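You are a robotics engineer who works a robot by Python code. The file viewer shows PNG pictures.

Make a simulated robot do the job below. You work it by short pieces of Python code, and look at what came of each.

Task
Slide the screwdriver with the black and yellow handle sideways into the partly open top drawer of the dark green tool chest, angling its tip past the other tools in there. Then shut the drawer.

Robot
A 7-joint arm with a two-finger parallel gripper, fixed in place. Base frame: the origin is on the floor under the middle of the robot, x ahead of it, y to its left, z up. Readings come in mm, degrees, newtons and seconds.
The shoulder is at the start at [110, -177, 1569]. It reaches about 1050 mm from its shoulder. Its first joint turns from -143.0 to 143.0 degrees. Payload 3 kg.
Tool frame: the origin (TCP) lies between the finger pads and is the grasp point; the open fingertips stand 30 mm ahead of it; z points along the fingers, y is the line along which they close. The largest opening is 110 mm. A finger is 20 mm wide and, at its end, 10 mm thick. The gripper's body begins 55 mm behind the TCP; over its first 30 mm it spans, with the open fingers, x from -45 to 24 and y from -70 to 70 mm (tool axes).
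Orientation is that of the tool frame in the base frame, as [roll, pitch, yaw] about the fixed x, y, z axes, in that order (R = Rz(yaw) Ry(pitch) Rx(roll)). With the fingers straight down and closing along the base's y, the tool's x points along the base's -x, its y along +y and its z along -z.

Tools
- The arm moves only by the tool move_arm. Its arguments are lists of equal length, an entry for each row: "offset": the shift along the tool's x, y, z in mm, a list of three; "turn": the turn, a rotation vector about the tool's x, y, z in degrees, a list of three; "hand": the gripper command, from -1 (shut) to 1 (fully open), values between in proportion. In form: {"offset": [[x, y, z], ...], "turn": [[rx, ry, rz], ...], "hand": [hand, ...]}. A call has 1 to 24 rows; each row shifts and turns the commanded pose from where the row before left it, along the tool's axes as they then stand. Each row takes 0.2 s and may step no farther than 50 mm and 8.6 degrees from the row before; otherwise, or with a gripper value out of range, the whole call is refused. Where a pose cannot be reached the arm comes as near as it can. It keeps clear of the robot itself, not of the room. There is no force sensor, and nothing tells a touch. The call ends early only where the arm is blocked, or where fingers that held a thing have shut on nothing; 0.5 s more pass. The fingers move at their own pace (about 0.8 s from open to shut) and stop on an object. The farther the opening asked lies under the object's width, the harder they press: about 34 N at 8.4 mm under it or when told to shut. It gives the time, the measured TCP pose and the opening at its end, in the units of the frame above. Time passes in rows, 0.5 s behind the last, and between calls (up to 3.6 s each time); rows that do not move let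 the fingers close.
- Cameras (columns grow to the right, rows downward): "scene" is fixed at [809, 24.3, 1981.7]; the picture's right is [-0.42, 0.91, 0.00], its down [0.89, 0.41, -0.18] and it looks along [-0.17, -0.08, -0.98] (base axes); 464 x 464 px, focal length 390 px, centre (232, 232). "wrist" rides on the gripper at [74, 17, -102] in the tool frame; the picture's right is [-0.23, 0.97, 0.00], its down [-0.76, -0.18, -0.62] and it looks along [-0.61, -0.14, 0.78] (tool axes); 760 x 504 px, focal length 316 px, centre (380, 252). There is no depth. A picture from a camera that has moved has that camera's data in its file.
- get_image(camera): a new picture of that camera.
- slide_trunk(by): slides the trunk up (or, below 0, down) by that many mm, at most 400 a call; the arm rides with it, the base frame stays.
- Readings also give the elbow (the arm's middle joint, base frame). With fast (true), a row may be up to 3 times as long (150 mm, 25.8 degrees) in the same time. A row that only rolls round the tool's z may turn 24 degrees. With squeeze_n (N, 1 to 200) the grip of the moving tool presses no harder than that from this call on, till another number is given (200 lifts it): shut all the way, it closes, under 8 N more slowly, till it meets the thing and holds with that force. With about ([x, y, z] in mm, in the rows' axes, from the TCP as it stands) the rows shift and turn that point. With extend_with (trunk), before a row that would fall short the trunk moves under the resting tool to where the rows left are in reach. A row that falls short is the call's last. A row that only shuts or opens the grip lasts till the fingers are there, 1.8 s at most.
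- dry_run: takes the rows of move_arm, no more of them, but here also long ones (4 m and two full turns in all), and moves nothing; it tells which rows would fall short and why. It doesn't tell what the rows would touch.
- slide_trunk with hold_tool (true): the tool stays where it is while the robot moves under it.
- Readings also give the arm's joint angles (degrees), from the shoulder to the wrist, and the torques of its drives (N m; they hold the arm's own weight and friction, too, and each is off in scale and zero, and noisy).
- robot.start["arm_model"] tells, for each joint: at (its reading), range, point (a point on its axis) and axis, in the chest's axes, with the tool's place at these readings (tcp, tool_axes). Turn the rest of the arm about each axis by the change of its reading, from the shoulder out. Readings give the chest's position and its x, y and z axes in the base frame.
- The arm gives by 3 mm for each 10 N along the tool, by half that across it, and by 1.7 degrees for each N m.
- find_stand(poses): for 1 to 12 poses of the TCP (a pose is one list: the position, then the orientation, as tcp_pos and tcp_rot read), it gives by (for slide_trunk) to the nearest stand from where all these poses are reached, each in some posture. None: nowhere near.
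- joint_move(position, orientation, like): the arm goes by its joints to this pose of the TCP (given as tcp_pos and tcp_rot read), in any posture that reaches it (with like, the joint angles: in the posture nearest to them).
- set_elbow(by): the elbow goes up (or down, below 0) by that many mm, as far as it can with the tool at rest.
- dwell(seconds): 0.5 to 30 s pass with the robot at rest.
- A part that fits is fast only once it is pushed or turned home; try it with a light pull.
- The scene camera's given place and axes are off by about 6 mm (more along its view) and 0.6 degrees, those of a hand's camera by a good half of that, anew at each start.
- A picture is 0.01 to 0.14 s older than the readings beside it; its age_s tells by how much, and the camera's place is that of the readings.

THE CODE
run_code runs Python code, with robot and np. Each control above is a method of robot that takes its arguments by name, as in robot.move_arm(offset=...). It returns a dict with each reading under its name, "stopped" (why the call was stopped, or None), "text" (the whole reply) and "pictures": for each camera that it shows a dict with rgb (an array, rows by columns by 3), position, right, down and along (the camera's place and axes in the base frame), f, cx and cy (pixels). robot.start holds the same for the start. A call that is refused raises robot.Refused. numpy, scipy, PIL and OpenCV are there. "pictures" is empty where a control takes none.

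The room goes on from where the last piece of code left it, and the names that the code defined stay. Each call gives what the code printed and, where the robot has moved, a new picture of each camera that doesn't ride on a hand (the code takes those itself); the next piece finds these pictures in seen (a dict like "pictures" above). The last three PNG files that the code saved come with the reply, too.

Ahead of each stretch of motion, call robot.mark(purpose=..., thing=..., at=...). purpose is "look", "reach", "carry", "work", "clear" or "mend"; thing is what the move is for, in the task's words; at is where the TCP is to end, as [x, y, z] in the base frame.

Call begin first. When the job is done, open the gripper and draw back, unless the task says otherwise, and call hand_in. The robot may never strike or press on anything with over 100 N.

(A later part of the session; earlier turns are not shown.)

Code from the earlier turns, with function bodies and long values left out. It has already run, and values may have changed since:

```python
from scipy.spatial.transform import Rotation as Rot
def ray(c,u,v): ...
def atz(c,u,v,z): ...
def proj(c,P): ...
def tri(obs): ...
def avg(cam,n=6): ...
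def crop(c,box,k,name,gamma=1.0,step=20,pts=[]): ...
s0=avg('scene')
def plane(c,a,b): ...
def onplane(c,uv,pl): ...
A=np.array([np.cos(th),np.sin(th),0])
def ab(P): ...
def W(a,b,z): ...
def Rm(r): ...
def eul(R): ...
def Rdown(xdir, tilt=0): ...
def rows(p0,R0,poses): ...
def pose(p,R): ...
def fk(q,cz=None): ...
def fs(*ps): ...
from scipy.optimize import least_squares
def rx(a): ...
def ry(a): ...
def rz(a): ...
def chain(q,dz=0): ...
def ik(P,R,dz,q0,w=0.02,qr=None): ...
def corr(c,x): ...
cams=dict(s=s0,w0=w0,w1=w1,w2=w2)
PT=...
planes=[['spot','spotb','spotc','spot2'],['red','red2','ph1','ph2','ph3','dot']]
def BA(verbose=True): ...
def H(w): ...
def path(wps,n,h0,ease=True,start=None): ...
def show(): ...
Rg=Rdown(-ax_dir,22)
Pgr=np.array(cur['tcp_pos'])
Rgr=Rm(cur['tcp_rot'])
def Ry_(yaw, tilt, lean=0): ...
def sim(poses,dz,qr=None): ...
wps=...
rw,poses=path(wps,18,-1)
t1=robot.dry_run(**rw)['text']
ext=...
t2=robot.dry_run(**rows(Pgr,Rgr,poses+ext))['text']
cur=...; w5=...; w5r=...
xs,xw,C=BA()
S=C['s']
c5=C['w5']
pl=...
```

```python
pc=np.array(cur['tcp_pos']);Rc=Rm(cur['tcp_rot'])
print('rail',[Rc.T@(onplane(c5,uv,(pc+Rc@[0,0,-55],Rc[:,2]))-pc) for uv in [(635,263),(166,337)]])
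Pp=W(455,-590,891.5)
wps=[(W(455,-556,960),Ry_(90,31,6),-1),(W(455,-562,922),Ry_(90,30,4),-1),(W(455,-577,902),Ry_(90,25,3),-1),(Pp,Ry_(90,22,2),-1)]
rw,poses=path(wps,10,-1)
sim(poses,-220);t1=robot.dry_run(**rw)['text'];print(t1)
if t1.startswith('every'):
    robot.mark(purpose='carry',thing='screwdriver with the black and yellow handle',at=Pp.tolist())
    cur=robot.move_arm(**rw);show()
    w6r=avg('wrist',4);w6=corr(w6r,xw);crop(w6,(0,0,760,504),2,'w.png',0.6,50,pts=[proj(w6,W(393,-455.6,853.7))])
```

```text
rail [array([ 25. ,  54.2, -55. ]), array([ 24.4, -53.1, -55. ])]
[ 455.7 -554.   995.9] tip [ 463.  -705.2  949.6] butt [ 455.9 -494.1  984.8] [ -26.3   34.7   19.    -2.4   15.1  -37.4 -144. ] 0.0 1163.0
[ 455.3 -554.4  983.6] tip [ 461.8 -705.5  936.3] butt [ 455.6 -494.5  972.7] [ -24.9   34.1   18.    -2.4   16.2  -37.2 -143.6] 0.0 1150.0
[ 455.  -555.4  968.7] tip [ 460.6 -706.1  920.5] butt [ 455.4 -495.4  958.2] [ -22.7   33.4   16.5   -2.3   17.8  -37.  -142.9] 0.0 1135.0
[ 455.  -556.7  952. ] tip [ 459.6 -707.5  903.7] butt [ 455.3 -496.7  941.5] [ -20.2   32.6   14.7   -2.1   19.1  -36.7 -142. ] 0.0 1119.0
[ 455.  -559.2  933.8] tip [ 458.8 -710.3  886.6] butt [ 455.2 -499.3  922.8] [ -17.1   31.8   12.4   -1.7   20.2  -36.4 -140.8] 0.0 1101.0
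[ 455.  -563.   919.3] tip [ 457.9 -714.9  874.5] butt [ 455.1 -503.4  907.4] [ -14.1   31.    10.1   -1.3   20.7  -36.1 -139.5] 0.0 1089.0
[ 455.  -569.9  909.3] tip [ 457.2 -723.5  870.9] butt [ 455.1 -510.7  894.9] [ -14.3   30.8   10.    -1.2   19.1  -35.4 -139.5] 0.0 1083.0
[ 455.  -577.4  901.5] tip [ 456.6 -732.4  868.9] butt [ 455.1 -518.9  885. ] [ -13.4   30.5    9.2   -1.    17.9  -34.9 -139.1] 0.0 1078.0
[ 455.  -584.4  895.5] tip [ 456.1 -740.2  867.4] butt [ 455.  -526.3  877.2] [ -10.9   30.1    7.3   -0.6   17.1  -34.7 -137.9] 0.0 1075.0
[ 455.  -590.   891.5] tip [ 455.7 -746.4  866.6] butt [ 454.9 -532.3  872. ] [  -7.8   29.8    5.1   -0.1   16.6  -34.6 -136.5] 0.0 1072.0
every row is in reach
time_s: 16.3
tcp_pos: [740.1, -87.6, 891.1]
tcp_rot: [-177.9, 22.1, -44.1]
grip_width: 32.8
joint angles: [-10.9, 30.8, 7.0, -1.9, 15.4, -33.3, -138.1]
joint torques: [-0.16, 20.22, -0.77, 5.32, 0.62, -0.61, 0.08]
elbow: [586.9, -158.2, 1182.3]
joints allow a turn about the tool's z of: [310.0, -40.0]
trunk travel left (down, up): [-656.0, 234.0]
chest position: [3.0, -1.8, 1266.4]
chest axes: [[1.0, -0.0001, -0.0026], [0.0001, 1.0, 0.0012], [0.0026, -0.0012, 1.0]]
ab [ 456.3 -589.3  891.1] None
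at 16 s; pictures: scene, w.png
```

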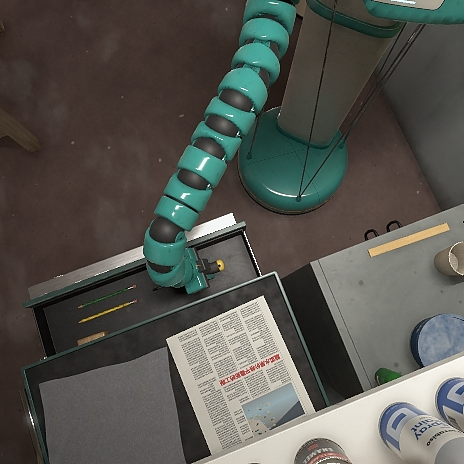

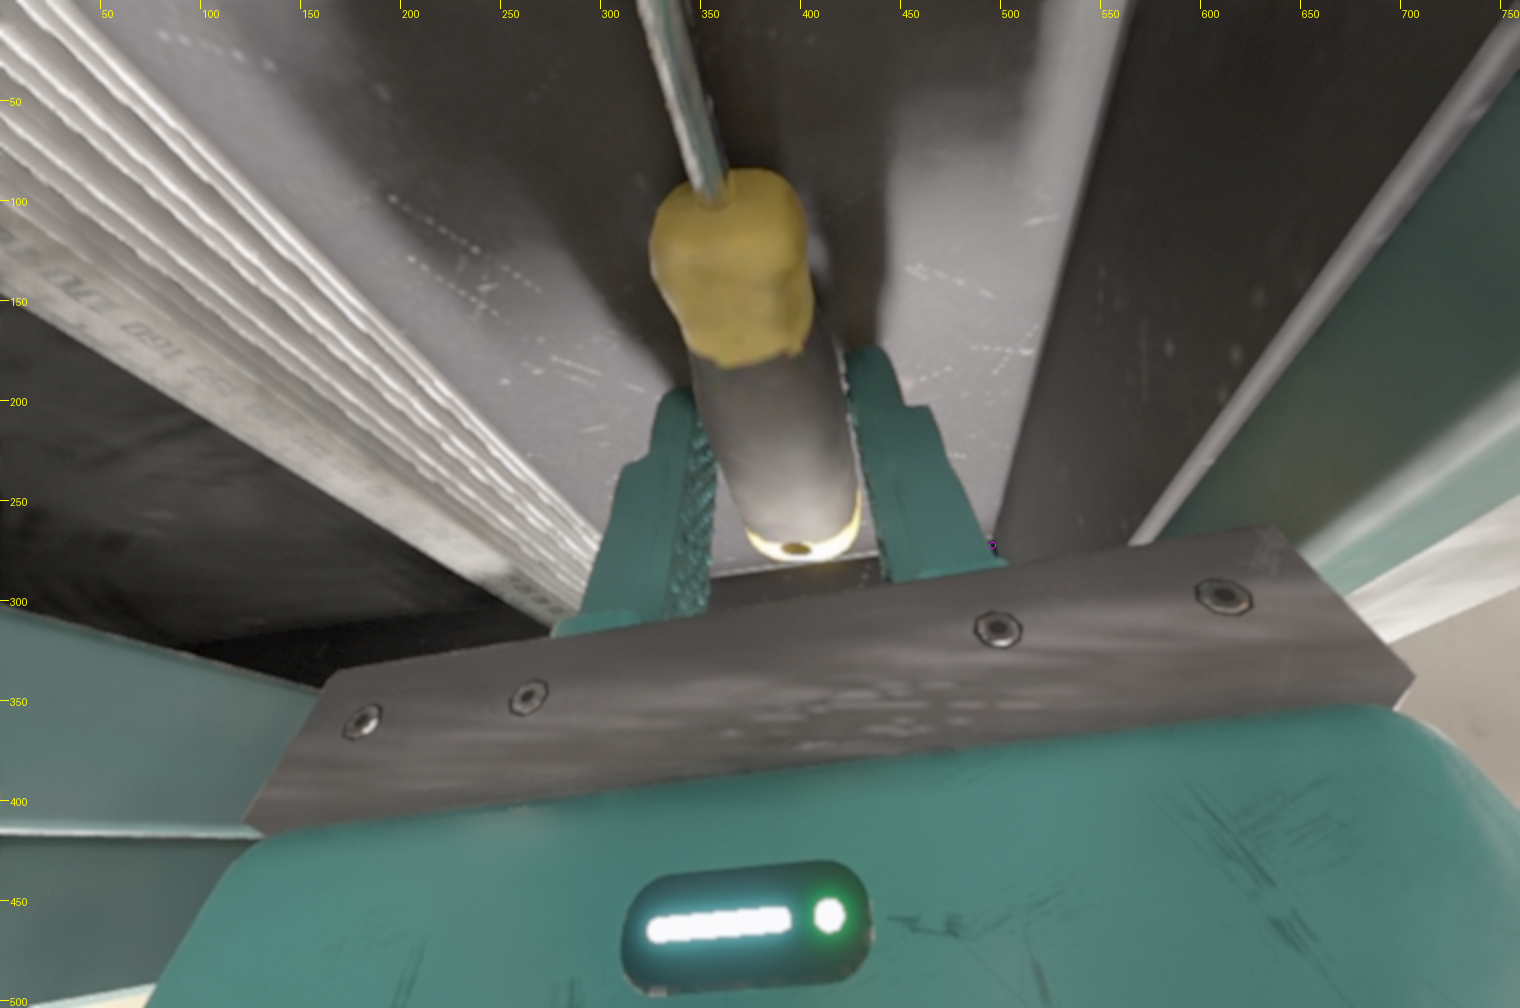

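```python
pl=plane(w6,(356,289),(438,277));print(ab(onplane(c5,(406,122.5),pl)),ab(onplane(c5,(489.3,112.3),pl)))
print('vs scene',ab(onplane(S,(241.1,234.6),pl)),ab(onplane(S,(257.3,276.7),pl)))
pl=(W(337,0,0),A);print('pull face',[ab(onplane(C['w0'],uv,pl)) for uv in [(618,222),(760,112),(631,235),(760,139)]])
Rp=Ry_(90,10,55);edge=np.array([0,-10,30.])
print(ab(Rp@edge),ab(Rp@[-10,-10,30.]),ab(Rp@[10,-10,30.]),ab(Rp@[0,10,30.]))
Ppre=W(315,-660,915)-Rp@edge
def sim2(poses,dz):
    q=np.array(cur['joint angles'])
    for P,R,h in poses:
        qq=q.copy();qq[4]*=0.9;qq[2]*=0.9
        q,e=ik(P,R,dz,q,qr=qq);g=55*(h+1)/2+10
        print(ab(P),'tips',ab(P+R@[10,g,30]),ab(P+R@[10,-g,30]),'body',ab(P+R@[24,55,-55]),ab(P+R@[24,-55,-55]),q,round(e,1))
wps=[(W(454,-596,935),Ry_(90,21,4),H(54)),(W(440,-610,980),Ry_(90,18,15),H(54)),(W(370,-635,985),Ry_(90,13,37),H(20)),(W(305,-655,970),Ry_(90,10,52),-1),(Ppre,Rp,-1)]
rw,poses=path(wps,14,H(54))
sim2(poses,-218);print(robot.dry_run(**rw)['text'])
pc=np.array(cur['tcp_pos']);Rc=Rm(cur['tcp_rot'])
print(robot.dry_run(**rows(pc,Rc,poses+[(Ppre+A*d,Rp,-1) for d in (50,100,150,190)]))['text'])
```

```text
[ 462.2 -449.2  848.1] [ 391.3 -447.8  846.5]
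vs scene [ 392.6 -455.3  849.8] [ 524.4 -457.2  852.4]
pull face [array([ 337. , -723.8,  899.2]), array([ 337. , -591.8,  899.1]), array([ 337. , -724.2,  922.8]), array([ 337. , -609.7,  921.6])]
[29.9  5.2 -8.8] [28.5 15.1 -7.8] [31.4 -4.6 -9.8] [ 18.5   5.2 -25.1]
[ 455.8 -591.7  909.8] tips [ 420.4 -589.8  876.5] [ 494.3 -590.1  880.1] body [ 398.7 -634.1  949.4] [ 508.6 -634.6  954.7] [ -10.8   31.5    7.3   -2.2   15.2  -33.5 -138.6] 0.0
[ 454.4 -595.2  931.1] tips [ 419.5 -593.7  897.1] [ 493.4 -593.7  902. ] body [ 396.6 -637.4  970. ] [ 506.4 -637.4  977.3] [ -14.2   33.    10.    -3.4   13.1  -33.  -140.9] 0.0
[ 451.4 -600.   952.7] tips [ 418.7 -599.   916.7] [ 492.1 -599.1  926.1] body [ 391.3 -641.3  988.8] [ 500.4 -641.5 1002.8] [ -20.4   35.1   15.4   -5.2    9.7  -31.6 -145.6] 0.0
[ 445.3 -606.   973.7] tips [ 415.6 -605.7  935.1] [ 488.  -605.8  950.3] body [ 382.3 -646.4 1005.7] [ 489.9 -646.5 1028.3] [ -26.9   37.    21.4   -6.2    5.5  -30.5 -150.5] 0.0
[ 436.1 -612.4  980.9] tips [ 411.6 -612.8  940.3] [ 479.2 -612.9  961.1] body [ 370.2 -651.7 1008. ] [ 475.3 -651.9 1040.3] [ -36.1   37.    28.9   -4.3    5.   -31.1 -156.6] 0.0
[ 420.5 -619.   983. ] tips [ 404.3 -620.1  941.9] [ 461.2 -620.3  965.9] body [ 351.7 -657.1 1004. ] [ 453.  -657.6 1046.8] [ -43.2   37.    35.2   -2.9    6.9  -31.4 -163.1] 0.0
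[ 399.8 -625.7  984.3] tips [ 392.  -627.6  944. ] [ 438.  -627.8  969.4] body [ 328.8 -662.8  998.9] [ 425.1 -663.2 1052. ] [ -40.4   37.    36.    -3.2   10.7  -31.3 -168.6] 16.6
[ 377.6 -632.6  985. ] tips [ 377.8 -635.3  946.7] [ 413.3 -635.3  971.5] body [ 305.  -668.6  992.8] [ 395.2 -668.8 1055.7] [ -36.7   37.    36.    -3.6   14.3  -31.3 -172. ] 35.1
[ 355.7 -639.4  984.2] tips [ 362.5 -642.7  948.7] [ 389.7 -642.8  971.7] body [ 282.3 -674.5  985.6] [ 366.2 -674.6 1056.8] [ -18.9   14.9   36.    15.8   94.7  -34.9 -133.8] 0.0
[ 332.5 -646.   980.2] tips [ 344.5 -649.9  947.8] [ 364.9 -649.9  968.4] body [ 258.8 -680.2  975.7] [ 336.2 -680.4 1053.8] [ -10.1   13.6   34.    17.8  100.   -33.3 -134. ] 0.0
[ 312.7 -652.1  973.8] tips [ 329.2 -656.5  944.9] [ 344.  -656.5  962.4] body [ 239.2 -685.6  963.9] [ 310.2 -685.7 1047.9] [  -1.8   12.7   31.1   19.3  101.7  -32.1 -135.3] 0.0
[ 299.5 -657.4  964.1] tips [ 318.3 -662.   937.2] [ 330.5 -662.   953.1] body [ 226.4 -690.6  950.6] [ 293.1 -690.6 1038.1] [   4.5   12.3   27.7   20.1  100.2  -31.7 -137.2] 0.0
[ 290.7 -661.8  943.4] tips [ 310.1 -666.5  916.9] [ 321.9 -666.5  933.1] body [ 217.9 -695.   928.3] [ 282.5 -695.  1017.3] [   8.9   11.9   24.3   20.3   96.5  -31.8 -140. ] 0.0
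[ 285.1 -665.2  923.8] tips [ 305.  -669.8  897.6] [ 316.4 -669.8  914. ] body [ 212.6 -698.4  907.4] [ 275.7 -698.4  997.5] [  12.7   11.6   21.    20.3   92.5  -32.  -142.8] 0.0
would fall short: row 7, 8, 9, 10, 11, 12, 13, 14 (row 7: joint 2, 3 at its end (1 is at the shoulder); short by 21.0 mm and 6.0 degrees; another posture of the arm reaches the last pose; with extend_with the robot looks for a place from which the rows are in reach)
would fall short: row 7, 8, 9, 10, 11, 12, 13, 14, 18 (row 7: joint 2, 3 at its end (1 is at the shoulder); short by 21.0 mm and 6.0 degrees; another posture of the arm reaches the last pose; with extend_with the robot looks for a place from which the rows are in reach)
at 16 s; pictures: scene
```

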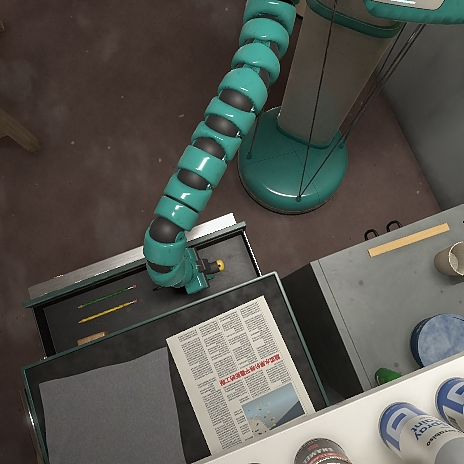

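```python
def variant(t1,t2,l2,bp,tp,lp,bb=-596):
    Rp=Ry_(90,tp,lp);Ppre=W(315,bp,912)-Rp@edge
    wps=[(W(455,bb,935),Ry_(90,t1,2),H(54)),(W(440,bb-5,982),Ry_(90,t2,l2),H(54)),(W(370,(bb+bp)/2,987),Ry_(90,(t2+tp)/2,lp*.65),H(20)),(W(305,bp,970),Ry_(90,tp,lp-3),-1),(Ppre,Rp,-1)]
    rw,poses=path(wps,14,H(54))
    return robot.dry_run(**rows(pc,Rc,poses+[(Ppre+A*d,Rp,-1) for d in (50,100,150,195)]))['text'][:130]
for v in [(18,10,8,-620,0,55),(14,3,8,-620,0,55),(14,0,8,-620,-10,55),(25,28,8,-620,10,55),(22,22,4,-620,10,55,-610),(18,10,8,-620,0,55,-620),(14,3,8,-620,0,55,-630),(14,0,8,-640,-10,55,-640)]:
    print(v,variant(*v))
for bp in (-600,-640):
  for tp in (0,10):
    Rp=Ry_(90,tp,55)
    for dz in (-118,-218):
        print(bp,tp,dz,[ik(W(a,bp,912)-Rp@edge,Rp,dz,[0,12,10,20,70,-30,-140]) for a in (315,505)])
```

```text
(18, 10, 8, -620, 0, 55) would fall short: row 6, 7, 8, 9, 10, 11, 12, 13, 14, 18 (row 6: joint 2, 3 at its end (1 is at the shoulder); short by 14.0 mm an
(14, 3, 8, -620, 0, 55) would fall short: row 6, 7, 8, 9, 10, 11, 12, 13, 14, 18 (row 6: joint 2, 3 at its end (1 is at the shoulder); short by 16.0 mm an
(14, 0, 8, -620, -10, 55) would fall short: row 6, 7, 8, 9, 10 (row 6: joint 3, 6 at its end (1 is at the shoulder); short by 11.0 mm and 6.0 degrees; anoth
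(25, 28, 8, -620, 10, 55) would fall short: row 8, 9, 10, 11, 12, 13, 14 (row 8: joint 3, 6 at its end (1 is at the shoulder); short by 10.0 mm and 4.0 degr
(22, 22, 4, -620, 10, 55, -610) would fall short: row 2, 7, 8, 9, 10, 11, 12, 13, 14, 18 (row 2: the arm can't take that pose from this posture; short by 12.0 mm 
(18, 10, 8, -620, 0, 55, -620) every row is in reach
(14, 3, 8, -620, 0, 55, -630) every row is in reach
(14, 0, 8, -640, -10, 55, -640) would fall short: row 2, 8, 9, 10, 11 (row 2: the arm can't take that pose from this posture; short by 18.0 mm and 2.0 degrees; an
-600 0 -118 [(array([  19.9,    4.3,   13.1,   26.1,   73.4,  -27.4, -140.8]), np.float64(0.006084308484289746)), (array([  -3.6,    9.9,    9.7,   19.5,   57.1,  -22.9, -137.3]), np.float64(0.0031820163018518974))]
-600 0 -218 [(array([  23.9,    6.6,   14.4,   29.2,   78.3,  -30.3, -125.8]), np.float64(0.00715493324685918)), (array([  -3. ,   11.2,   12.4,   22.8,   58.8,  -26.6, -123.9]), np.float64(0.0030649141935397578))]
-600 10 -118 [(array([  19.3,    6.9,   13.1,   22.8,   79.7,  -30.6, -147.7]), np.float64(0.0037578849024190795)), (array([  -0.3,   12.6,    8.6,   15.9,   64. ,  -25.8, -148.3]), np.float64(0.003882045122935796))]
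-600 10 -218 [(array([  22.6,    8.9,   14.2,   25.7,   85.2,  -32.9, -132.7]), np.float64(0.005096838814934367)), (array([  -0.1,   13.6,   10.8,   19.5,   65.8,  -29. , -133.9]), np.float64(0.0007974141274686351))]
-640 0 -118 [(array([  19.2,    6.4,   13.1,   23.5,   74. ,  -27.7, -145.8]), np.float64(0.004294686870510944)), (array([  -1.6,   12. ,    9.3,   16.6,   58.7,  -22.9, -144.5]), np.float64(0.0036476573143743476))]
-640 0 -218 [(array([  22.4,    8.4,   14.5,   26.5,   78.4,  -30.4, -131.1]), np.float64(0.005491462471222387)), (array([  -1.5,   13.1,   11.8,   20.2,   59.5,  -26.6, -130.8]), np.float64(0.0015313006402081207))]
-640 10 -118 [(array([  18.7,    9.2,   12.8,   19.9,   78.5,  -31. , -153.2]), np.float64(0.0018667080727085554)), (array([   2. ,   15.2,    7.8,   12.4,   63.5,  -25.7, -156.1]), np.float64(0.009722871828956564))]
-640 10 -218 [(array([  21.3,   10.8,   14.1,   22.9,   83.8,  -33.3, -138.5]), np.float64(0.003319128863563904)), (array([   1.6,   15.8,   10. ,   16.4,   64.8,  -29. , -141.1]), np.float64(0.004163190319640812))]
at 16 s; pictures: scene
```

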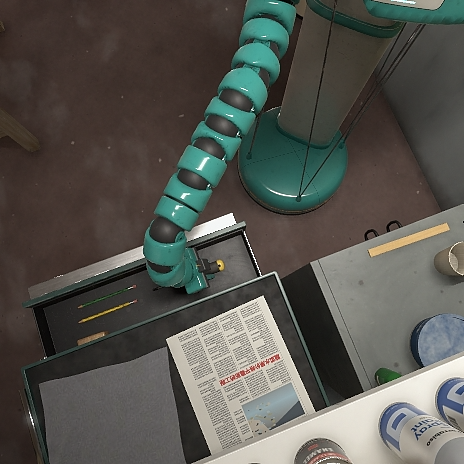

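```python
Rp=Ry_(90,0,55);Ppre=W(315,-625,912)-Rp@edge
pd=pc-[0,0,2]
_,lift=path([(W(455,-622,935),Ry_(90,16,2),H(54)),(W(445,-629,982),Ry_(90,7,7),H(54))],6,H(54),start=(pd,Rc))
seq=[(pd,Rc,-1),(pd,Rc,H(54))]+lift
wps3=[(W(370,-625,987),Ry_(90,3,36),H(20)),(W(305,-625,970),Ry_(90,0,52),-1),(Ppre,Rp,-1)]
_,rest=path(wps3,11,H(54),start=lift[-1][:2])
t=robot.dry_run(**rows(pc,Rc,seq+rest+[(Ppre+A*d,Rp,-1) for d in (50,100,150,195)]))['text'];print(t)
if t.startswith('every'):
    robot.mark(purpose='clear',thing='screwdriver with the black and yellow handle',at=lift[-1][0].tolist())
    cur=robot.move_arm(**rows(pc,Rc,seq));show()
    w7r=avg('wrist',3);w7=corr(w7r,xw);crop(w7,(0,0,760,504),2,'w.png',0.6,50,pts=[proj(w7,W(393,-455.6,853.7)),proj(w7,W(338.8,-461.4,926.3)),proj(w7,W(372.7,-439.7,929.8))])
```

```text
would fall short: row 11, 12, 13, 14, 15, 16, 17, 18, 19, 23 (row 11: joint 2, 3 at its end (1 is at the shoulder); short by 13.0 mm and 5.0 degrees; another posture of the arm reaches the last pose; with extend_with the robot looks for a place from which the rows are in reach)
at 16 s; pictures: scene
```

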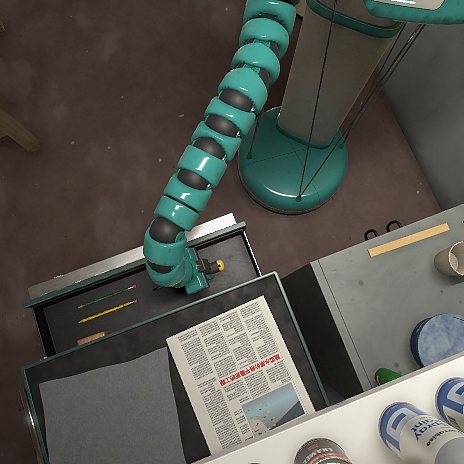

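```python
_,lift=path([(W(455,-600,935),Ry_(90,20,2),H(54)),(W(445,-612,990),Ry_(90,17,8),H(54))],6,H(54),start=(pd,Rc))
seq=[(pd,Rc,-1),(pd,Rc,H(54))]+lift
print(robot.dry_run(**rows(pc,Rc,seq))['text'])
q=np.array(cur['joint angles'])
for P,R,h in lift:q,e=ik(P,R,-218,q)
print(q,e)
Pj=W(300,-625,955)-Rp@edge
qb,e=ik(Pj,Rp,-218,[15,10,18,24,78,-30,-131]);print(qb,e)
for t in np.linspace(0,1,11):
    p,R,pts=chain(q+(qb-q)*t,-218);print(round(t,1),ab(p),'tips',ab(p+R@[0,37,30]),ab(p+R@[0,-37,30]),'body',ab(p+R@[24,55,-55]),'min z',pts[:-1,2].min().round())
```

```text
every row is in reach
[ -26.2   36.5   19.6   -4.5    3.9  -32.4 -146.9] 0.002931600064288836
[  24.     8.9   18.5   28.3   87.4  -30.4 -123.6] 0.0031507129094072825
0.0 [ 445. -612.  990.] tips [ 412.4 -603.2  956.4] [ 485.6 -603.2  966.7] body [ 384.2 -651.  1027.5] min z 1118.0
0.1 [ 433.4 -682.6  984.3] tips [ 405.9 -671.5  947. ] [ 476.9 -682.2  965. ] body [ 363.7 -708.6 1017.5] min z 1112.0
0.2 [ 413.3 -744.1  983.8] tips [ 391.  -732.9  943.2] [ 458.1 -750.5  969. ] body [ 338.2 -758.6 1011.6] min z 1108.0
0.3 [ 388.3 -791.7  986.9] tips [ 370.8 -782.3  943.6] [ 433.5 -803.1  976.9] body [ 310.1 -797.6 1008.5] min z 1107.0
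0.4 [ 362.2 -822.4  991.2] tips [ 348.7 -815.7  946. ] [ 407.3 -836.6  986. ] body [ 282.2 -822.9 1006.5] min z 1105.0
0.5 [ 337.8 -834.4  994.3] tips [ 327.8 -830.8  947.9] [ 383.  -849.4  993.5] body [ 257.  -832.9 1003.7] min z 1088.0
0.6 [ 317.2 -827.3  994.4] tips [ 310.2 -826.5  947.3] [ 362.6 -841.4  997.3] body [ 235.9 -826.9  998.3] min z 1056.0
0.7 [ 300.8 -801.5  990.4] tips [ 296.6 -802.6  943. ] [ 346.6 -813.3  996.5] body [ 219.5 -804.9  989.6] min z 1026.0
0.8 [ 288.3 -758.1  982.7] tips [ 286.7 -760.1  935.1] [ 334.3 -766.5  991.4] body [ 207.5 -767.2  977.7] min z 999.0
0.9 [ 278.4 -698.5  973. ] tips [ 279.3 -700.2  925.4] [ 324.5 -703.   984. ] body [ 199.1 -714.7  963.9] min z 975.0
1.0 [ 269.7 -625.   964. ] tips [ 273.  -625.   916.5] [ 315.5 -625.   977.1] body [ 193.1 -649.   950.5] min z 953.0
at 16 s; pictures: scene
```

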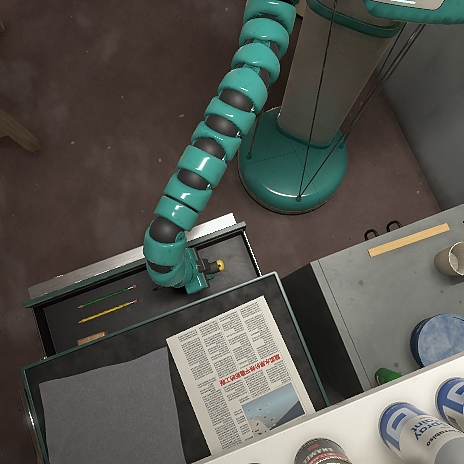

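```python
def variant2(up,bp,tp,lp,n=13,dd=195):
    Rp=Ry_(90,tp,lp);Ppre=W(315,bp,912)-Rp@edge;sh=np.array([0,0,up])
    wps=[(W(375,(-590+bp)/2,987)-sh,Ry_(90,(22+tp)/2,lp*.55),H(20)),(W(305,bp,968)-sh,Ry_(90,tp,lp-5),-1),(Ppre-sh,Rp,-1)]
    rw,poses=path(wps,n,H(54),start=(pd,Rc))
    return robot.dry_run(**rows(pc,Rc,[(pd,Rc,0)]+poses+[(Ppre+A*d-sh,Rp,-1) for d in (50,100,150,dd)]))['text'][:130]
for v in [(100,-625,0,55),(100,-660,0,55),(100,-700,0,55),(100,-625,10,55),(100,-660,10,55),(100,-660,0,45),(100,-625,0,45),(100,-600,0,45),(100,-660,-10,55),(100,-660,0,35)]:
    print(v,variant2(*v))
```

```text
(100, -625, 0, 55) would fall short: row 6, 7, 8, 9, 10, 11, 12, 13, 14, 18 (row 6: joint 2, 3 at its end (1 is at the shoulder); short by 11.0 mm an
(100, -660, 0, 55) every row is in reach
(100, -700, 0, 55) would fall short: row 7, 8, 9, 10, 11, 12, 13, 14, 18 (row 7: joint 2, 3, 7 at its end (1 is at the shoulder); short by 15.0 mm an
(100, -625, 10, 55) would fall short: row 7, 8, 9, 10, 11, 12, 13, 14, 18 (row 7: joint 2, 3, 7 at its end (1 is at the shoulder); short by 18.0 mm an
(100, -660, 10, 55) would fall short: row 7, 8, 9, 10, 11, 12, 13, 14, 18 (row 7: joint 2, 3, 7 at its end (1 is at the shoulder); short by 14.0 mm an
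(100, -660, 0, 45) would fall short: row 7, 8, 9, 10, 11, 12, 13, 14, 18 (row 7: joint 2, 3 at its end (1 is at the shoulder); short by 18.0 mm and 5
(100, -625, 0, 45) every row is in reach
(100, -600, 0, 45) would fall short: row 6, 7, 8, 9, 10, 11, 12, 13, 14, 18 (row 6: joint 2, 3 at its end (1 is at the shoulder); short by 10.0 mm an
(100, -660, -10, 55) would fall short: row 6, 7, 8, 9, 10, 11, 12, 13, 14, 18 (row 6: joint 2, 3 at its end (1 is at the shoulder); short by 14.0 mm an
(100, -660, 0, 35) would fall short: row 7, 8, 9, 10, 11, 12, 13, 18 (row 7: joint 2, 3 at its end (1 is at the shoulder); short by 10.0 mm and 2.0 d
at 16 s; pictures: scene
```

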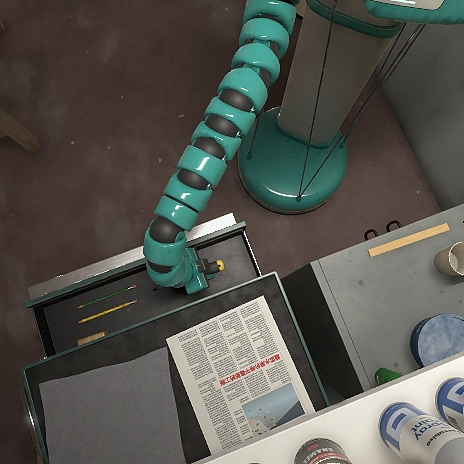

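```python
robot.mark(purpose='clear',thing='screwdriver with the black and yellow handle',at=(pd+[0,0,100]).tolist())
cur=robot.move_arm(**rows(pc,Rc,[(pd,Rc,-1),(pd,Rc,H(54))]));show()
w7r=avg('wrist',2);crop(w7r,(0,0,760,504),1,'a.png',0.6,50)
if cur['stopped'] is None and cur['grip_width']>48:
    cur=robot.slide_trunk(by=100);show()
    w8r=avg('wrist',3);w8=corr(w8r,xw);crop(w8,(0,0,760,504),2,'w.png',0.6,50,pts=[proj(w8,W(393,-455.6,853.7)),proj(w8,W(338.8,-461.4,926.3)),proj(w8,W(372.7,-439.7,929.8))])
```

```text
time_s: 17.3
tcp_pos: [740.9, -88.9, 888.7]
tcp_rot: [-177.9, 22.2, -43.9]
grip_width: 53.6
joint angles: [-10.8, 30.6, 7.0, -1.7, 15.6, -33.5, -138.1]
joint torques: [0.48, 19.4, -0.26, 2.37, 0.73, -0.23, 0.14]
elbow: [588.2, -156.6, 1179.4]
joints allow a turn about the tool's z of: [310.0, -40.0]
trunk travel left (down, up): [-656.0, 234.0]
chest position: [2.9, -1.8, 1266.4]
chest axes: [[1.0, 0.0, -0.0025], [0.0, 1.0, 0.0012], [0.0025, -0.0012, 1.0]]
ab [ 455.9 -590.8  888.7] None
time_s: 19.0
tcp_pos: [739.5, -87.9, 907.3]
tcp_rot: [-177.9, 22.2, -43.9]
grip_width: 53.6
joint angles: [-11.1, 32.1, 7.3, -3.3, 14.3, -32.9, -138.7]
joint torques: [0.28, 18.46, -0.83, 2.64, 0.62, -0.36, 0.14]
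elbow: [586.4, -157.6, 1206.1]
out of reach, approached as far as the arm can: row 1
trunk travel left (down, up): [-660.0, 230.0]
chest position: [2.9, -1.7, 1268.4]
chest axes: [[1.0, 0.0, -0.0025], [0.0, 1.0, 0.0012], [0.0025, -0.0012, 1.0]]
ab [ 455.6 -589.1  907.3] None
at 19 s; pictures: scene, a.png, w.png
```

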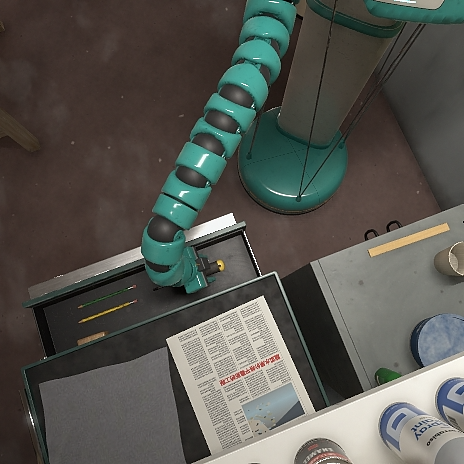

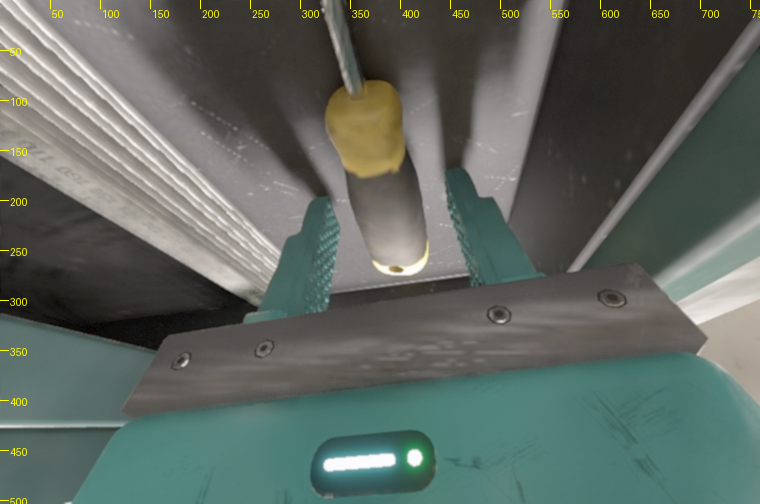

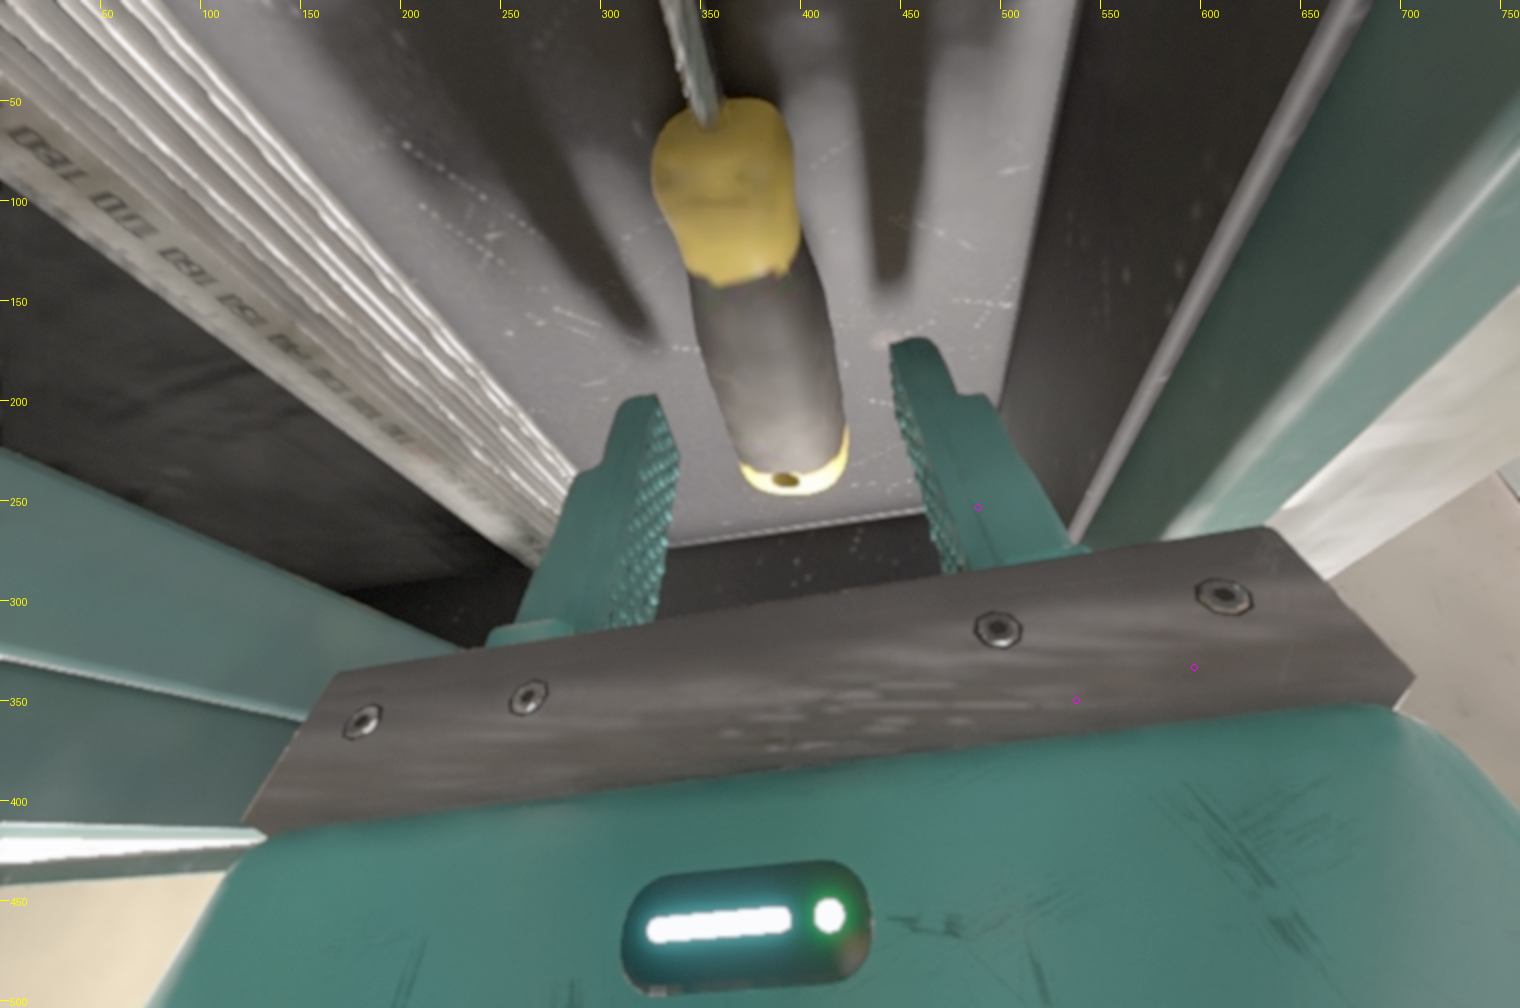

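```python
pc=np.array(cur['tcp_pos']);Rc=Rm(cur['tcp_rot'])
def mk(bb,z1,t1,t2,bp,tp,lp,n=16):
    Rp=Ry_(90,tp,lp);Ppre=W(315,bp,912)-Rp@edge
    wps=[(W(455,bb,z1),Ry_(90,t1,2),H(54)),(W(445,bb-18,984),Ry_(90,t2,6),H(54)),(W(370,(bb-18+bp)/2,987),Ry_(90,(t2+tp)/2,lp*.6),H(20)),(W(305,bp,968),Ry_(90,tp,lp-4),-1),(Ppre,Rp,-1)]
    rw,poses=path(wps,n,H(54));return rw,poses,Rp,Ppre
def test(*v,n=16):
    rw,poses,Rp,Ppre=mk(*v,n=n)
    t=robot.dry_run(**rows(pc,Rc,poses+[(Ppre+A*d,Rp,-1) for d in (50,100,150,195)]))['text']
    return 'ok' if t.startswith('every') else t[22:32]
for t1,t2 in [(20,16),(16,6)]:
  for bb in (-610,-618,-626,-634,-642):
    rw,poses,_,_=mk(bb,945,t1,t2,-650,0,52)
    es=[round(ik(P,R,-216,[-5,30,3,1,15,-34,-140])[1],1) for P,R,h in poses[:6]]
    print(t1,t2,bb,es,[test(bb,945,t1,t2,-650,0,52,n=n) for n in (14,15,16)])
```

```text
20 16 -610 [np.float64(0.0), np.float64(0.3), np.float64(0.0), np.float64(0.0), np.float64(0.0), np.float64(0.0)] ['ok', 'ok', '8, 9, 10, ']
20 16 -618 [np.float64(0.7), np.float64(3.7), np.float64(3.2), np.float64(0.0), np.float64(0.0), np.float64(0.0)] ['8, 9, 10, ', '9, 10, 11,', '9, 10, 11,']
20 16 -626 [np.float64(2.2), np.float64(6.7), np.float64(8.5), np.float64(2.4), np.float64(0.0), np.float64(0.0)] ['2, 8, 9, 1', '2, 9, 10, ', '2, 9, 10, ']
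20 16 -634 [np.float64(3.4), np.float64(9.3), np.float64(13.7), np.float64(8.3), np.float64(0.0), np.float64(0.0)] ['2, 8, 9, 1', '2, 3 (row ', '2, 3, 9, 1']
20 16 -642 [np.float64(4.5), np.float64(11.6), np.float64(17.5), np.float64(14.1), np.float64(3.5), np.float64(0.0)] ['1, 2, 3 (r', '1, 2, 3 (r', '1, 2, 3, 9']
16 6 -610 [np.float64(0.0), np.float64(0.0), np.float64(0.0), np.float64(0.0), np.float64(0.0), np.float64(0.0)] ['7, 8, 9, 1', 'ok', 'ok']
16 6 -618 [np.float64(0.0), np.float64(0.0), np.float64(0.0), np.float64(0.0), np.float64(0.0), np.float64(0.0)] ['ok', 'ok', '8, 9, 10, ']
16 6 -626 [np.float64(0.0), np.float64(0.7), np.float64(0.1), np.float64(0.0), np.float64(0.0), np.float64(0.0)] ['ok', 'ok', 'ok']
16 6 -634 [np.float64(0.8), np.float64(3.7), np.float64(4.7), np.float64(0.0), np.float64(0.0), np.float64(0.0)] ['ok', '9, 10, 11,', '3 (row 3: ']
16 6 -642 [np.float64(2.1), np.float64(6.3), np.float64(8.9), np.float64(2.7), np.float64(0.0), np.float64(0.0)] ['2, 8, 9, 1', '2, 3, 8, 9', '2, 3, 9, 1']
at 19 s; pictures: scene
```

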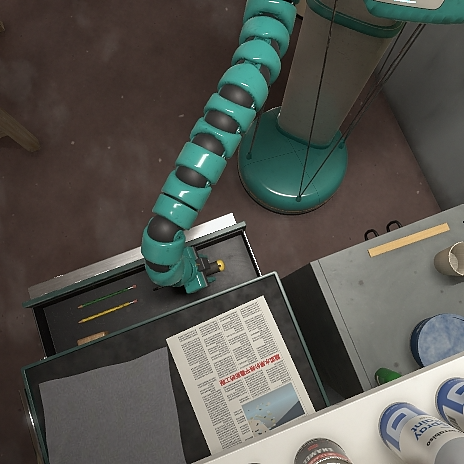

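```python
rw,poses,Rp,Ppre=mk(-626,945,16,6,-650,0,52,n=16)
for P,R,h in poses[:7]:print(ab(P),h)
robot.mark(purpose='clear',thing='screwdriver with the black and yellow handle',at=poses[4][0].tolist())
cur=robot.move_arm(**{k:v[:5] for k,v in rw.items()});show()
pc=np.array(cur['tcp_pos']);Rc=Rm(cur['tcp_rot'])
print(robot.dry_run(**rows(pc,Rc,poses[5:]+[(Ppre+A*d,Rp,-1) for d in (50,100,150,195)]))['text'])
w8r=avg('wrist',3);w8=corr(w8r,xw);crop(w8,(0,0,760,504),2,'w.png',0.6,50,pts=[proj(w8,W(393,-455.6,853.7)),proj(w8,W(338.8,-461.4,926.3)),proj(w8,W(372.7,-439.7,929.8))])
```

```text
[ 455.6 -601.   917.6] -0.018181818181818188
[ 455.4 -614.4  930.5] -0.018181818181818188
[ 455.  -626.1  945.2] -0.018181818181818188
[ 452.6 -635.9  964.6] -0.018181818181818188
[ 447.3 -643.   981.9] -0.018181818181818188
[ 438.9 -644.8  984.9] -0.10833987032977749
[ 423.9 -645.5  985.9] -0.24952506758024623
time_s: 21.6
tcp_pos: [769.6, -132.0, 982.9]
tcp_rot: [-174.5, 7.5, -43.6]
grip_width: 53.6
joint angles: [-27.7, 37.1, 19.6, -5.5, -4.5, -29.3, -145.0]
joint torques: [0.37, 15.24, -3.62, 2.38, 0.4, -0.05, 0.14]
elbow: [565.8, -144.2, 1283.9]
joints allow a turn about the tool's z of: [310.0, -20.0]
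trunk travel left (down, up): [-660.0, 230.0]
chest position: [2.9, -1.6, 1268.5]
chest axes: [[1.0, 0.0001, -0.0024], [-0.0001, 1.0, 0.0012], [0.0024, -0.0012, 1.0]]
ab [ 445.3 -641.4  982.9] None
every row is in reach
at 22 s; pictures: scene, w.png
```

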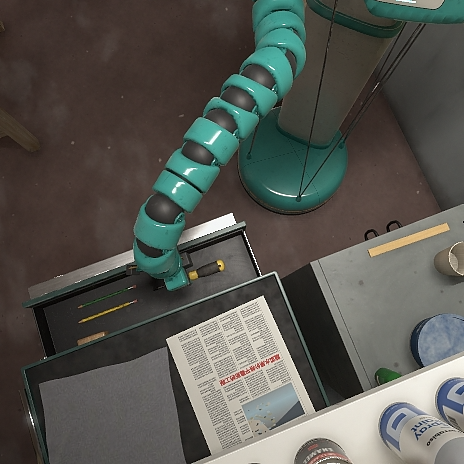

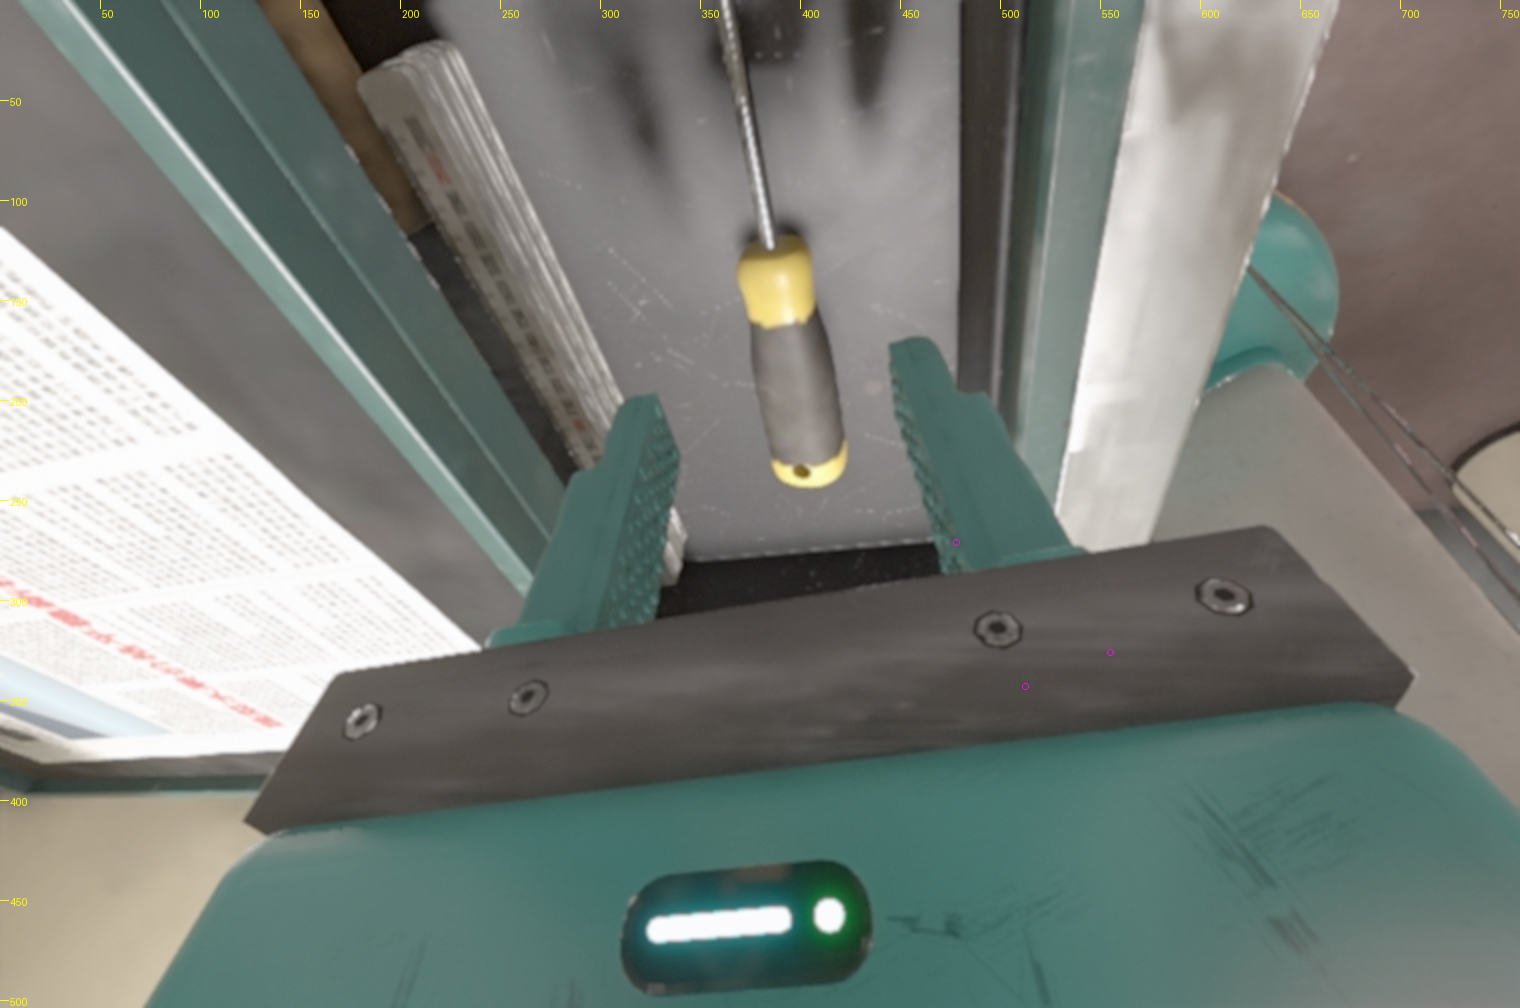

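```python
def mk2(bp,tp,lp,n,zm=990):
    Rp=Ry_(90,tp,lp);Ppre=W(315,bp,912)-Rp@edge
    wps=[(W(370,(-641+bp)/2,zm),Ry_(90,(7+tp)/2,lp*.6),H(20)),(W(305,bp,968),Ry_(90,tp,lp-4),-1),(Ppre,Rp,-1)]
    rw,poses=path(wps,n,H(54));return rw,poses,Rp,Ppre
for bp,tp,lp in [(-650,0,52),(-630,0,52),(-670,0,55),(-650,-10,52),(-650,0,45)]:
    o=[]
    for n in (10,11,12,14):
        rw,poses,Rp,Ppre=mk2(bp,tp,lp,n)
        t=robot.dry_run(**rows(pc,Rc,poses+[(Ppre+A*d,Rp,-1) for d in (50,100,150,195)]))['text'];o.append('ok' if t.startswith('every') else t[22:32])
    print(bp,tp,lp,o)
q=np.array(cur['joint angles'])
for j4 in (-5,-2,1,4,7,10,13):
    def f(x):
        p,S_,_=chain(x,-216);return np.r_[p-pc,5*Rot.from_matrix(S_.T@Rc).as_rotvec(degrees=True),x[3]-j4]
    r=least_squares(f,q);q=r.x;print(q,round(r.cost,2),ab(chain(q,-216)[2][9]),chain(q,-216)[2][:-1,2].min().round())
```

```text
-650 0 52 ['ok', 'ok', 'ok', 'ok']
-630 0 52 ['ok', 'ok', '4, 5, 6, 7', 'ok']
-670 0 55 ['ok', 'ok', 'ok', 'ok']
-650 -10 52 ['ok', 'ok', 'ok', 'ok']
-650 0 45 ['ok', '4, 5, 6, 7', 'ok', 'ok']
[ -26.8   36.6   18.9   -5.    -3.2  -29.6 -144.9] 0.0 [ 293.8 -506.7 1277.2] 1116.0
[ -30.5   34.7   20.9   -2.    -0.7  -32.  -146.2] 0.0 [ 297.3 -497.8 1257.3] 1116.0
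[ -31.7   32.6   21.5    1.     3.5  -34.3 -146.1] 0.0 [ 298.  -493.7 1236. ] 1116.0
[ -30.6   30.4   20.8    4.     8.4  -36.7 -144.4] 0.0 [ 294.9 -495.  1214.1] 1116.0
[ -26.5   28.3   18.6    7.    13.2  -38.9 -141.1] 0.0 [ 288.4 -502.  1192.7] 1116.0
[ -18.3   26.5   13.6   10.    16.2  -40.9 -136.2] 0.0 [ 279.1 -514.6 1172.7] 1116.0
[  -0.1   25.4    0.6   12.2   11.7  -42.1 -130.2] 0.32 [ 267.8 -531.1 1158.5] 1116.0
at 22 s; pictures: scene
```

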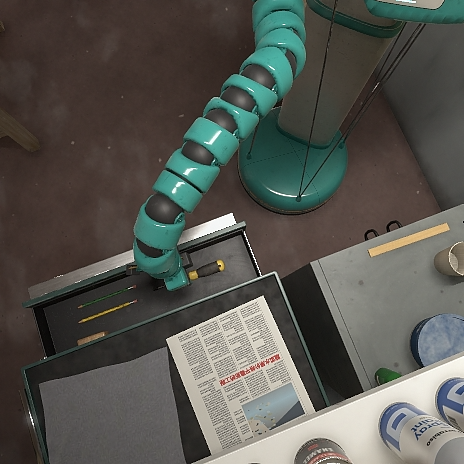

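```python
rw,poses,Rp,Ppre=mk2(-660,0,54,12)
robot.mark(purpose='reach',thing='top drawer of the dark green tool chest',at=Ppre.tolist())
cur=robot.set_elbow(by=-75);show()
pc=np.array(cur['tcp_pos']);Rc=Rm(cur['tcp_rot'])
rw,poses,Rp,Ppre=mk2(-660,0,54,12)
sim2(poses,-216)
t=robot.dry_run(**rows(pc,Rc,poses+[(Ppre+A*d,Rp,-1) for d in (50,100,150,195)]))['text'];print(t)
if t.startswith('every') and cur['joint angles'][3]>1:
    cur=robot.move_arm(**rw);show()
    w9r=avg('wrist',3);w9=corr(w9r,xw);crop(w9,(0,0,760,504),2,'w.png',0.6,50,pts=[proj(w9,W(337,b,z)) for b in (-461,-600,-660,-700) for z in (900,923)])
```

```text
time_s: 23.1
tcp_pos: [769.7, -131.7, 983.1]
tcp_rot: [-174.6, 7.5, -44.1]
grip_width: 53.6
joint angles: [-30.5, 29.3, 20.9, 5.7, 10.9, -38.0, -142.7]
joint torques: [0.78, 15.84, -0.19, 3.52, 0.24, -0.1, 0.1]
elbow: [557.1, -138.3, 1204.6]
trunk travel left (down, up): [-660.0, 230.0]
chest position: [3.9, -0.4, 1267.6]
chest axes: [[1.0, 0.0001, -0.0023], [-0.0001, 1.0, 0.001], [0.0023, -0.001, 1.0]]
ab [ 445.6 -641.3  983.1] None
[ 438.3 -642.1  985.1] tips [ 407.8 -648.1  949.3] [ 477.5 -648.5  959.4] body [ 376.2 -672.3 1028.3] [ 485.1 -673.  1044. ] [ -34.1   28.7   24.4    6.1   14.8  -37.8 -144.6] 0.0
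[ 428.2 -643.2  987.1] tips [ 402.6 -649.5  950. ] [ 466.7 -650.   963.7] body [ 363.3 -672.9 1026.3] [ 470.9 -673.7 1049.3] [ -40.    28.2   29.7    6.3   19.9  -37.3 -147.4] 0.0
[ 415.6 -644.7  988.7] tips [ 395.9 -651.4  950.5] [ 453.  -651.8  967.7] body [ 347.7 -673.7 1022.8] [ 453.  -674.5 1054.5] [ -46.3   27.8   35.3    5.9   25.4  -36.5 -151.1] 0.0
[ 400.9 -646.5  989.6] tips [ 387.8 -653.7  951.1] [ 437. -654.  971.] body [ 330.1 -674.9 1017.8] [ 432.1 -675.5 1059. ] [ -37.1   20.8   36.    12.1   56.1  -38.4 -137.1] 0.0
[ 384.5 -648.6  990. ] tips [ 378.3 -656.3  952.1] [ 419.1 -656.4  973.4] body [ 311.1 -676.4 1011.5] [ 408.6 -676.7 1062.4] [ -28.4   17.5   36.    15.4   72.7  -37.  -129.9] 0.0
[ 367.  -650.9  989.9] tips [ 367.4 -659.2  953.7] [ 400.  -659.2  975.1] body [ 291.6 -678.  1004.5] [ 383.6 -678.1 1064.8] [ -19.9   15.4   35.4   17.9   83.2  -34.9 -126.1] 0.0
[ 347.1 -654.3  987. ] tips [ 353.  -663.1  952.9] [ 378.9 -663.1  973.5] body [ 270.4 -680.4  995. ] [ 356.5 -680.6 1063.4] [ -10.3   13.9   33.3   20.4   88.5  -33.  -123.9] 0.0
[ 327.1 -657.8  980.4] tips [ 338.  -667.1  949.1] [ 357.8 -667.1  967.9] body [ 249.7 -682.9  982. ] [ 329.4 -683.1 1057.7] [  -1.    12.7   30.2   22.4   90.3  -31.4 -123.8] 0.0
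[ 310.4 -659.8  971.8] tips [ 325.4 -669.6  943.5] [ 340.1 -669.6  960. ] body [ 232.8 -684.1  967.3] [ 306.1 -684.2 1049.3] [   6.9   11.6   26.6   23.9   89.7  -30.2 -125. ] 0.0
[ 298.5 -660.   959.6] tips [ 315.6 -670.   933. ] [ 328.2 -670.   948.5] body [ 221.2 -684.   951.3] [ 290.2 -684.  1036.9] [  12.5   10.8   23.1   24.6   87.4  -29.9 -127.1] 0.0
[ 290.3 -660.   939.3] tips [ 308.1 -670.   913.2] [ 320.2 -670.   929.1] body [ 213.2 -684.   928.8] [ 279.7 -684.  1016.4] [  16.3   10.    19.8   24.9   84.1  -29.9 -130.3] 0.0
[ 284.9 -660.   921.5] tips [ 303.2 -670.   895.8] [ 315. -670.  912.] body [ 208.  -684.   909.4] [ 272.7 -684.   998.4] [  19.4    9.4   16.8   24.9   80.7  -30.  -133.4] 0.0
every row is in reach
time_s: 27.1
tcp_pos: [672.2, -261.3, 921.4]
tcp_rot: [-126.1, 0.0, -44.3]
grip_width: 0.1
joint angles: [11.0, 8.9, 25.4, 23.6, 93.0, -27.4, -134.5]
joint torques: [0.12, 11.79, 3.39, 1.01, 1.15, 0.53, 0.12]
elbow: [331.7, -400.7, 985.2]
joints allow a turn about the tool's z of: [310.0, -30.0]
trunk travel left (down, up): [-660.0, 230.0]
chest position: [2.2, -2.7, 1268.1]
chest axes: [[1.0, -0.0001, -0.0015], [0.0001, 1.0, 0.0021], [0.0015, -0.0021, 1.0]]
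ab [ 284.8 -662.6  921.4] None
at 27 s; pictures: scene, w.png
```

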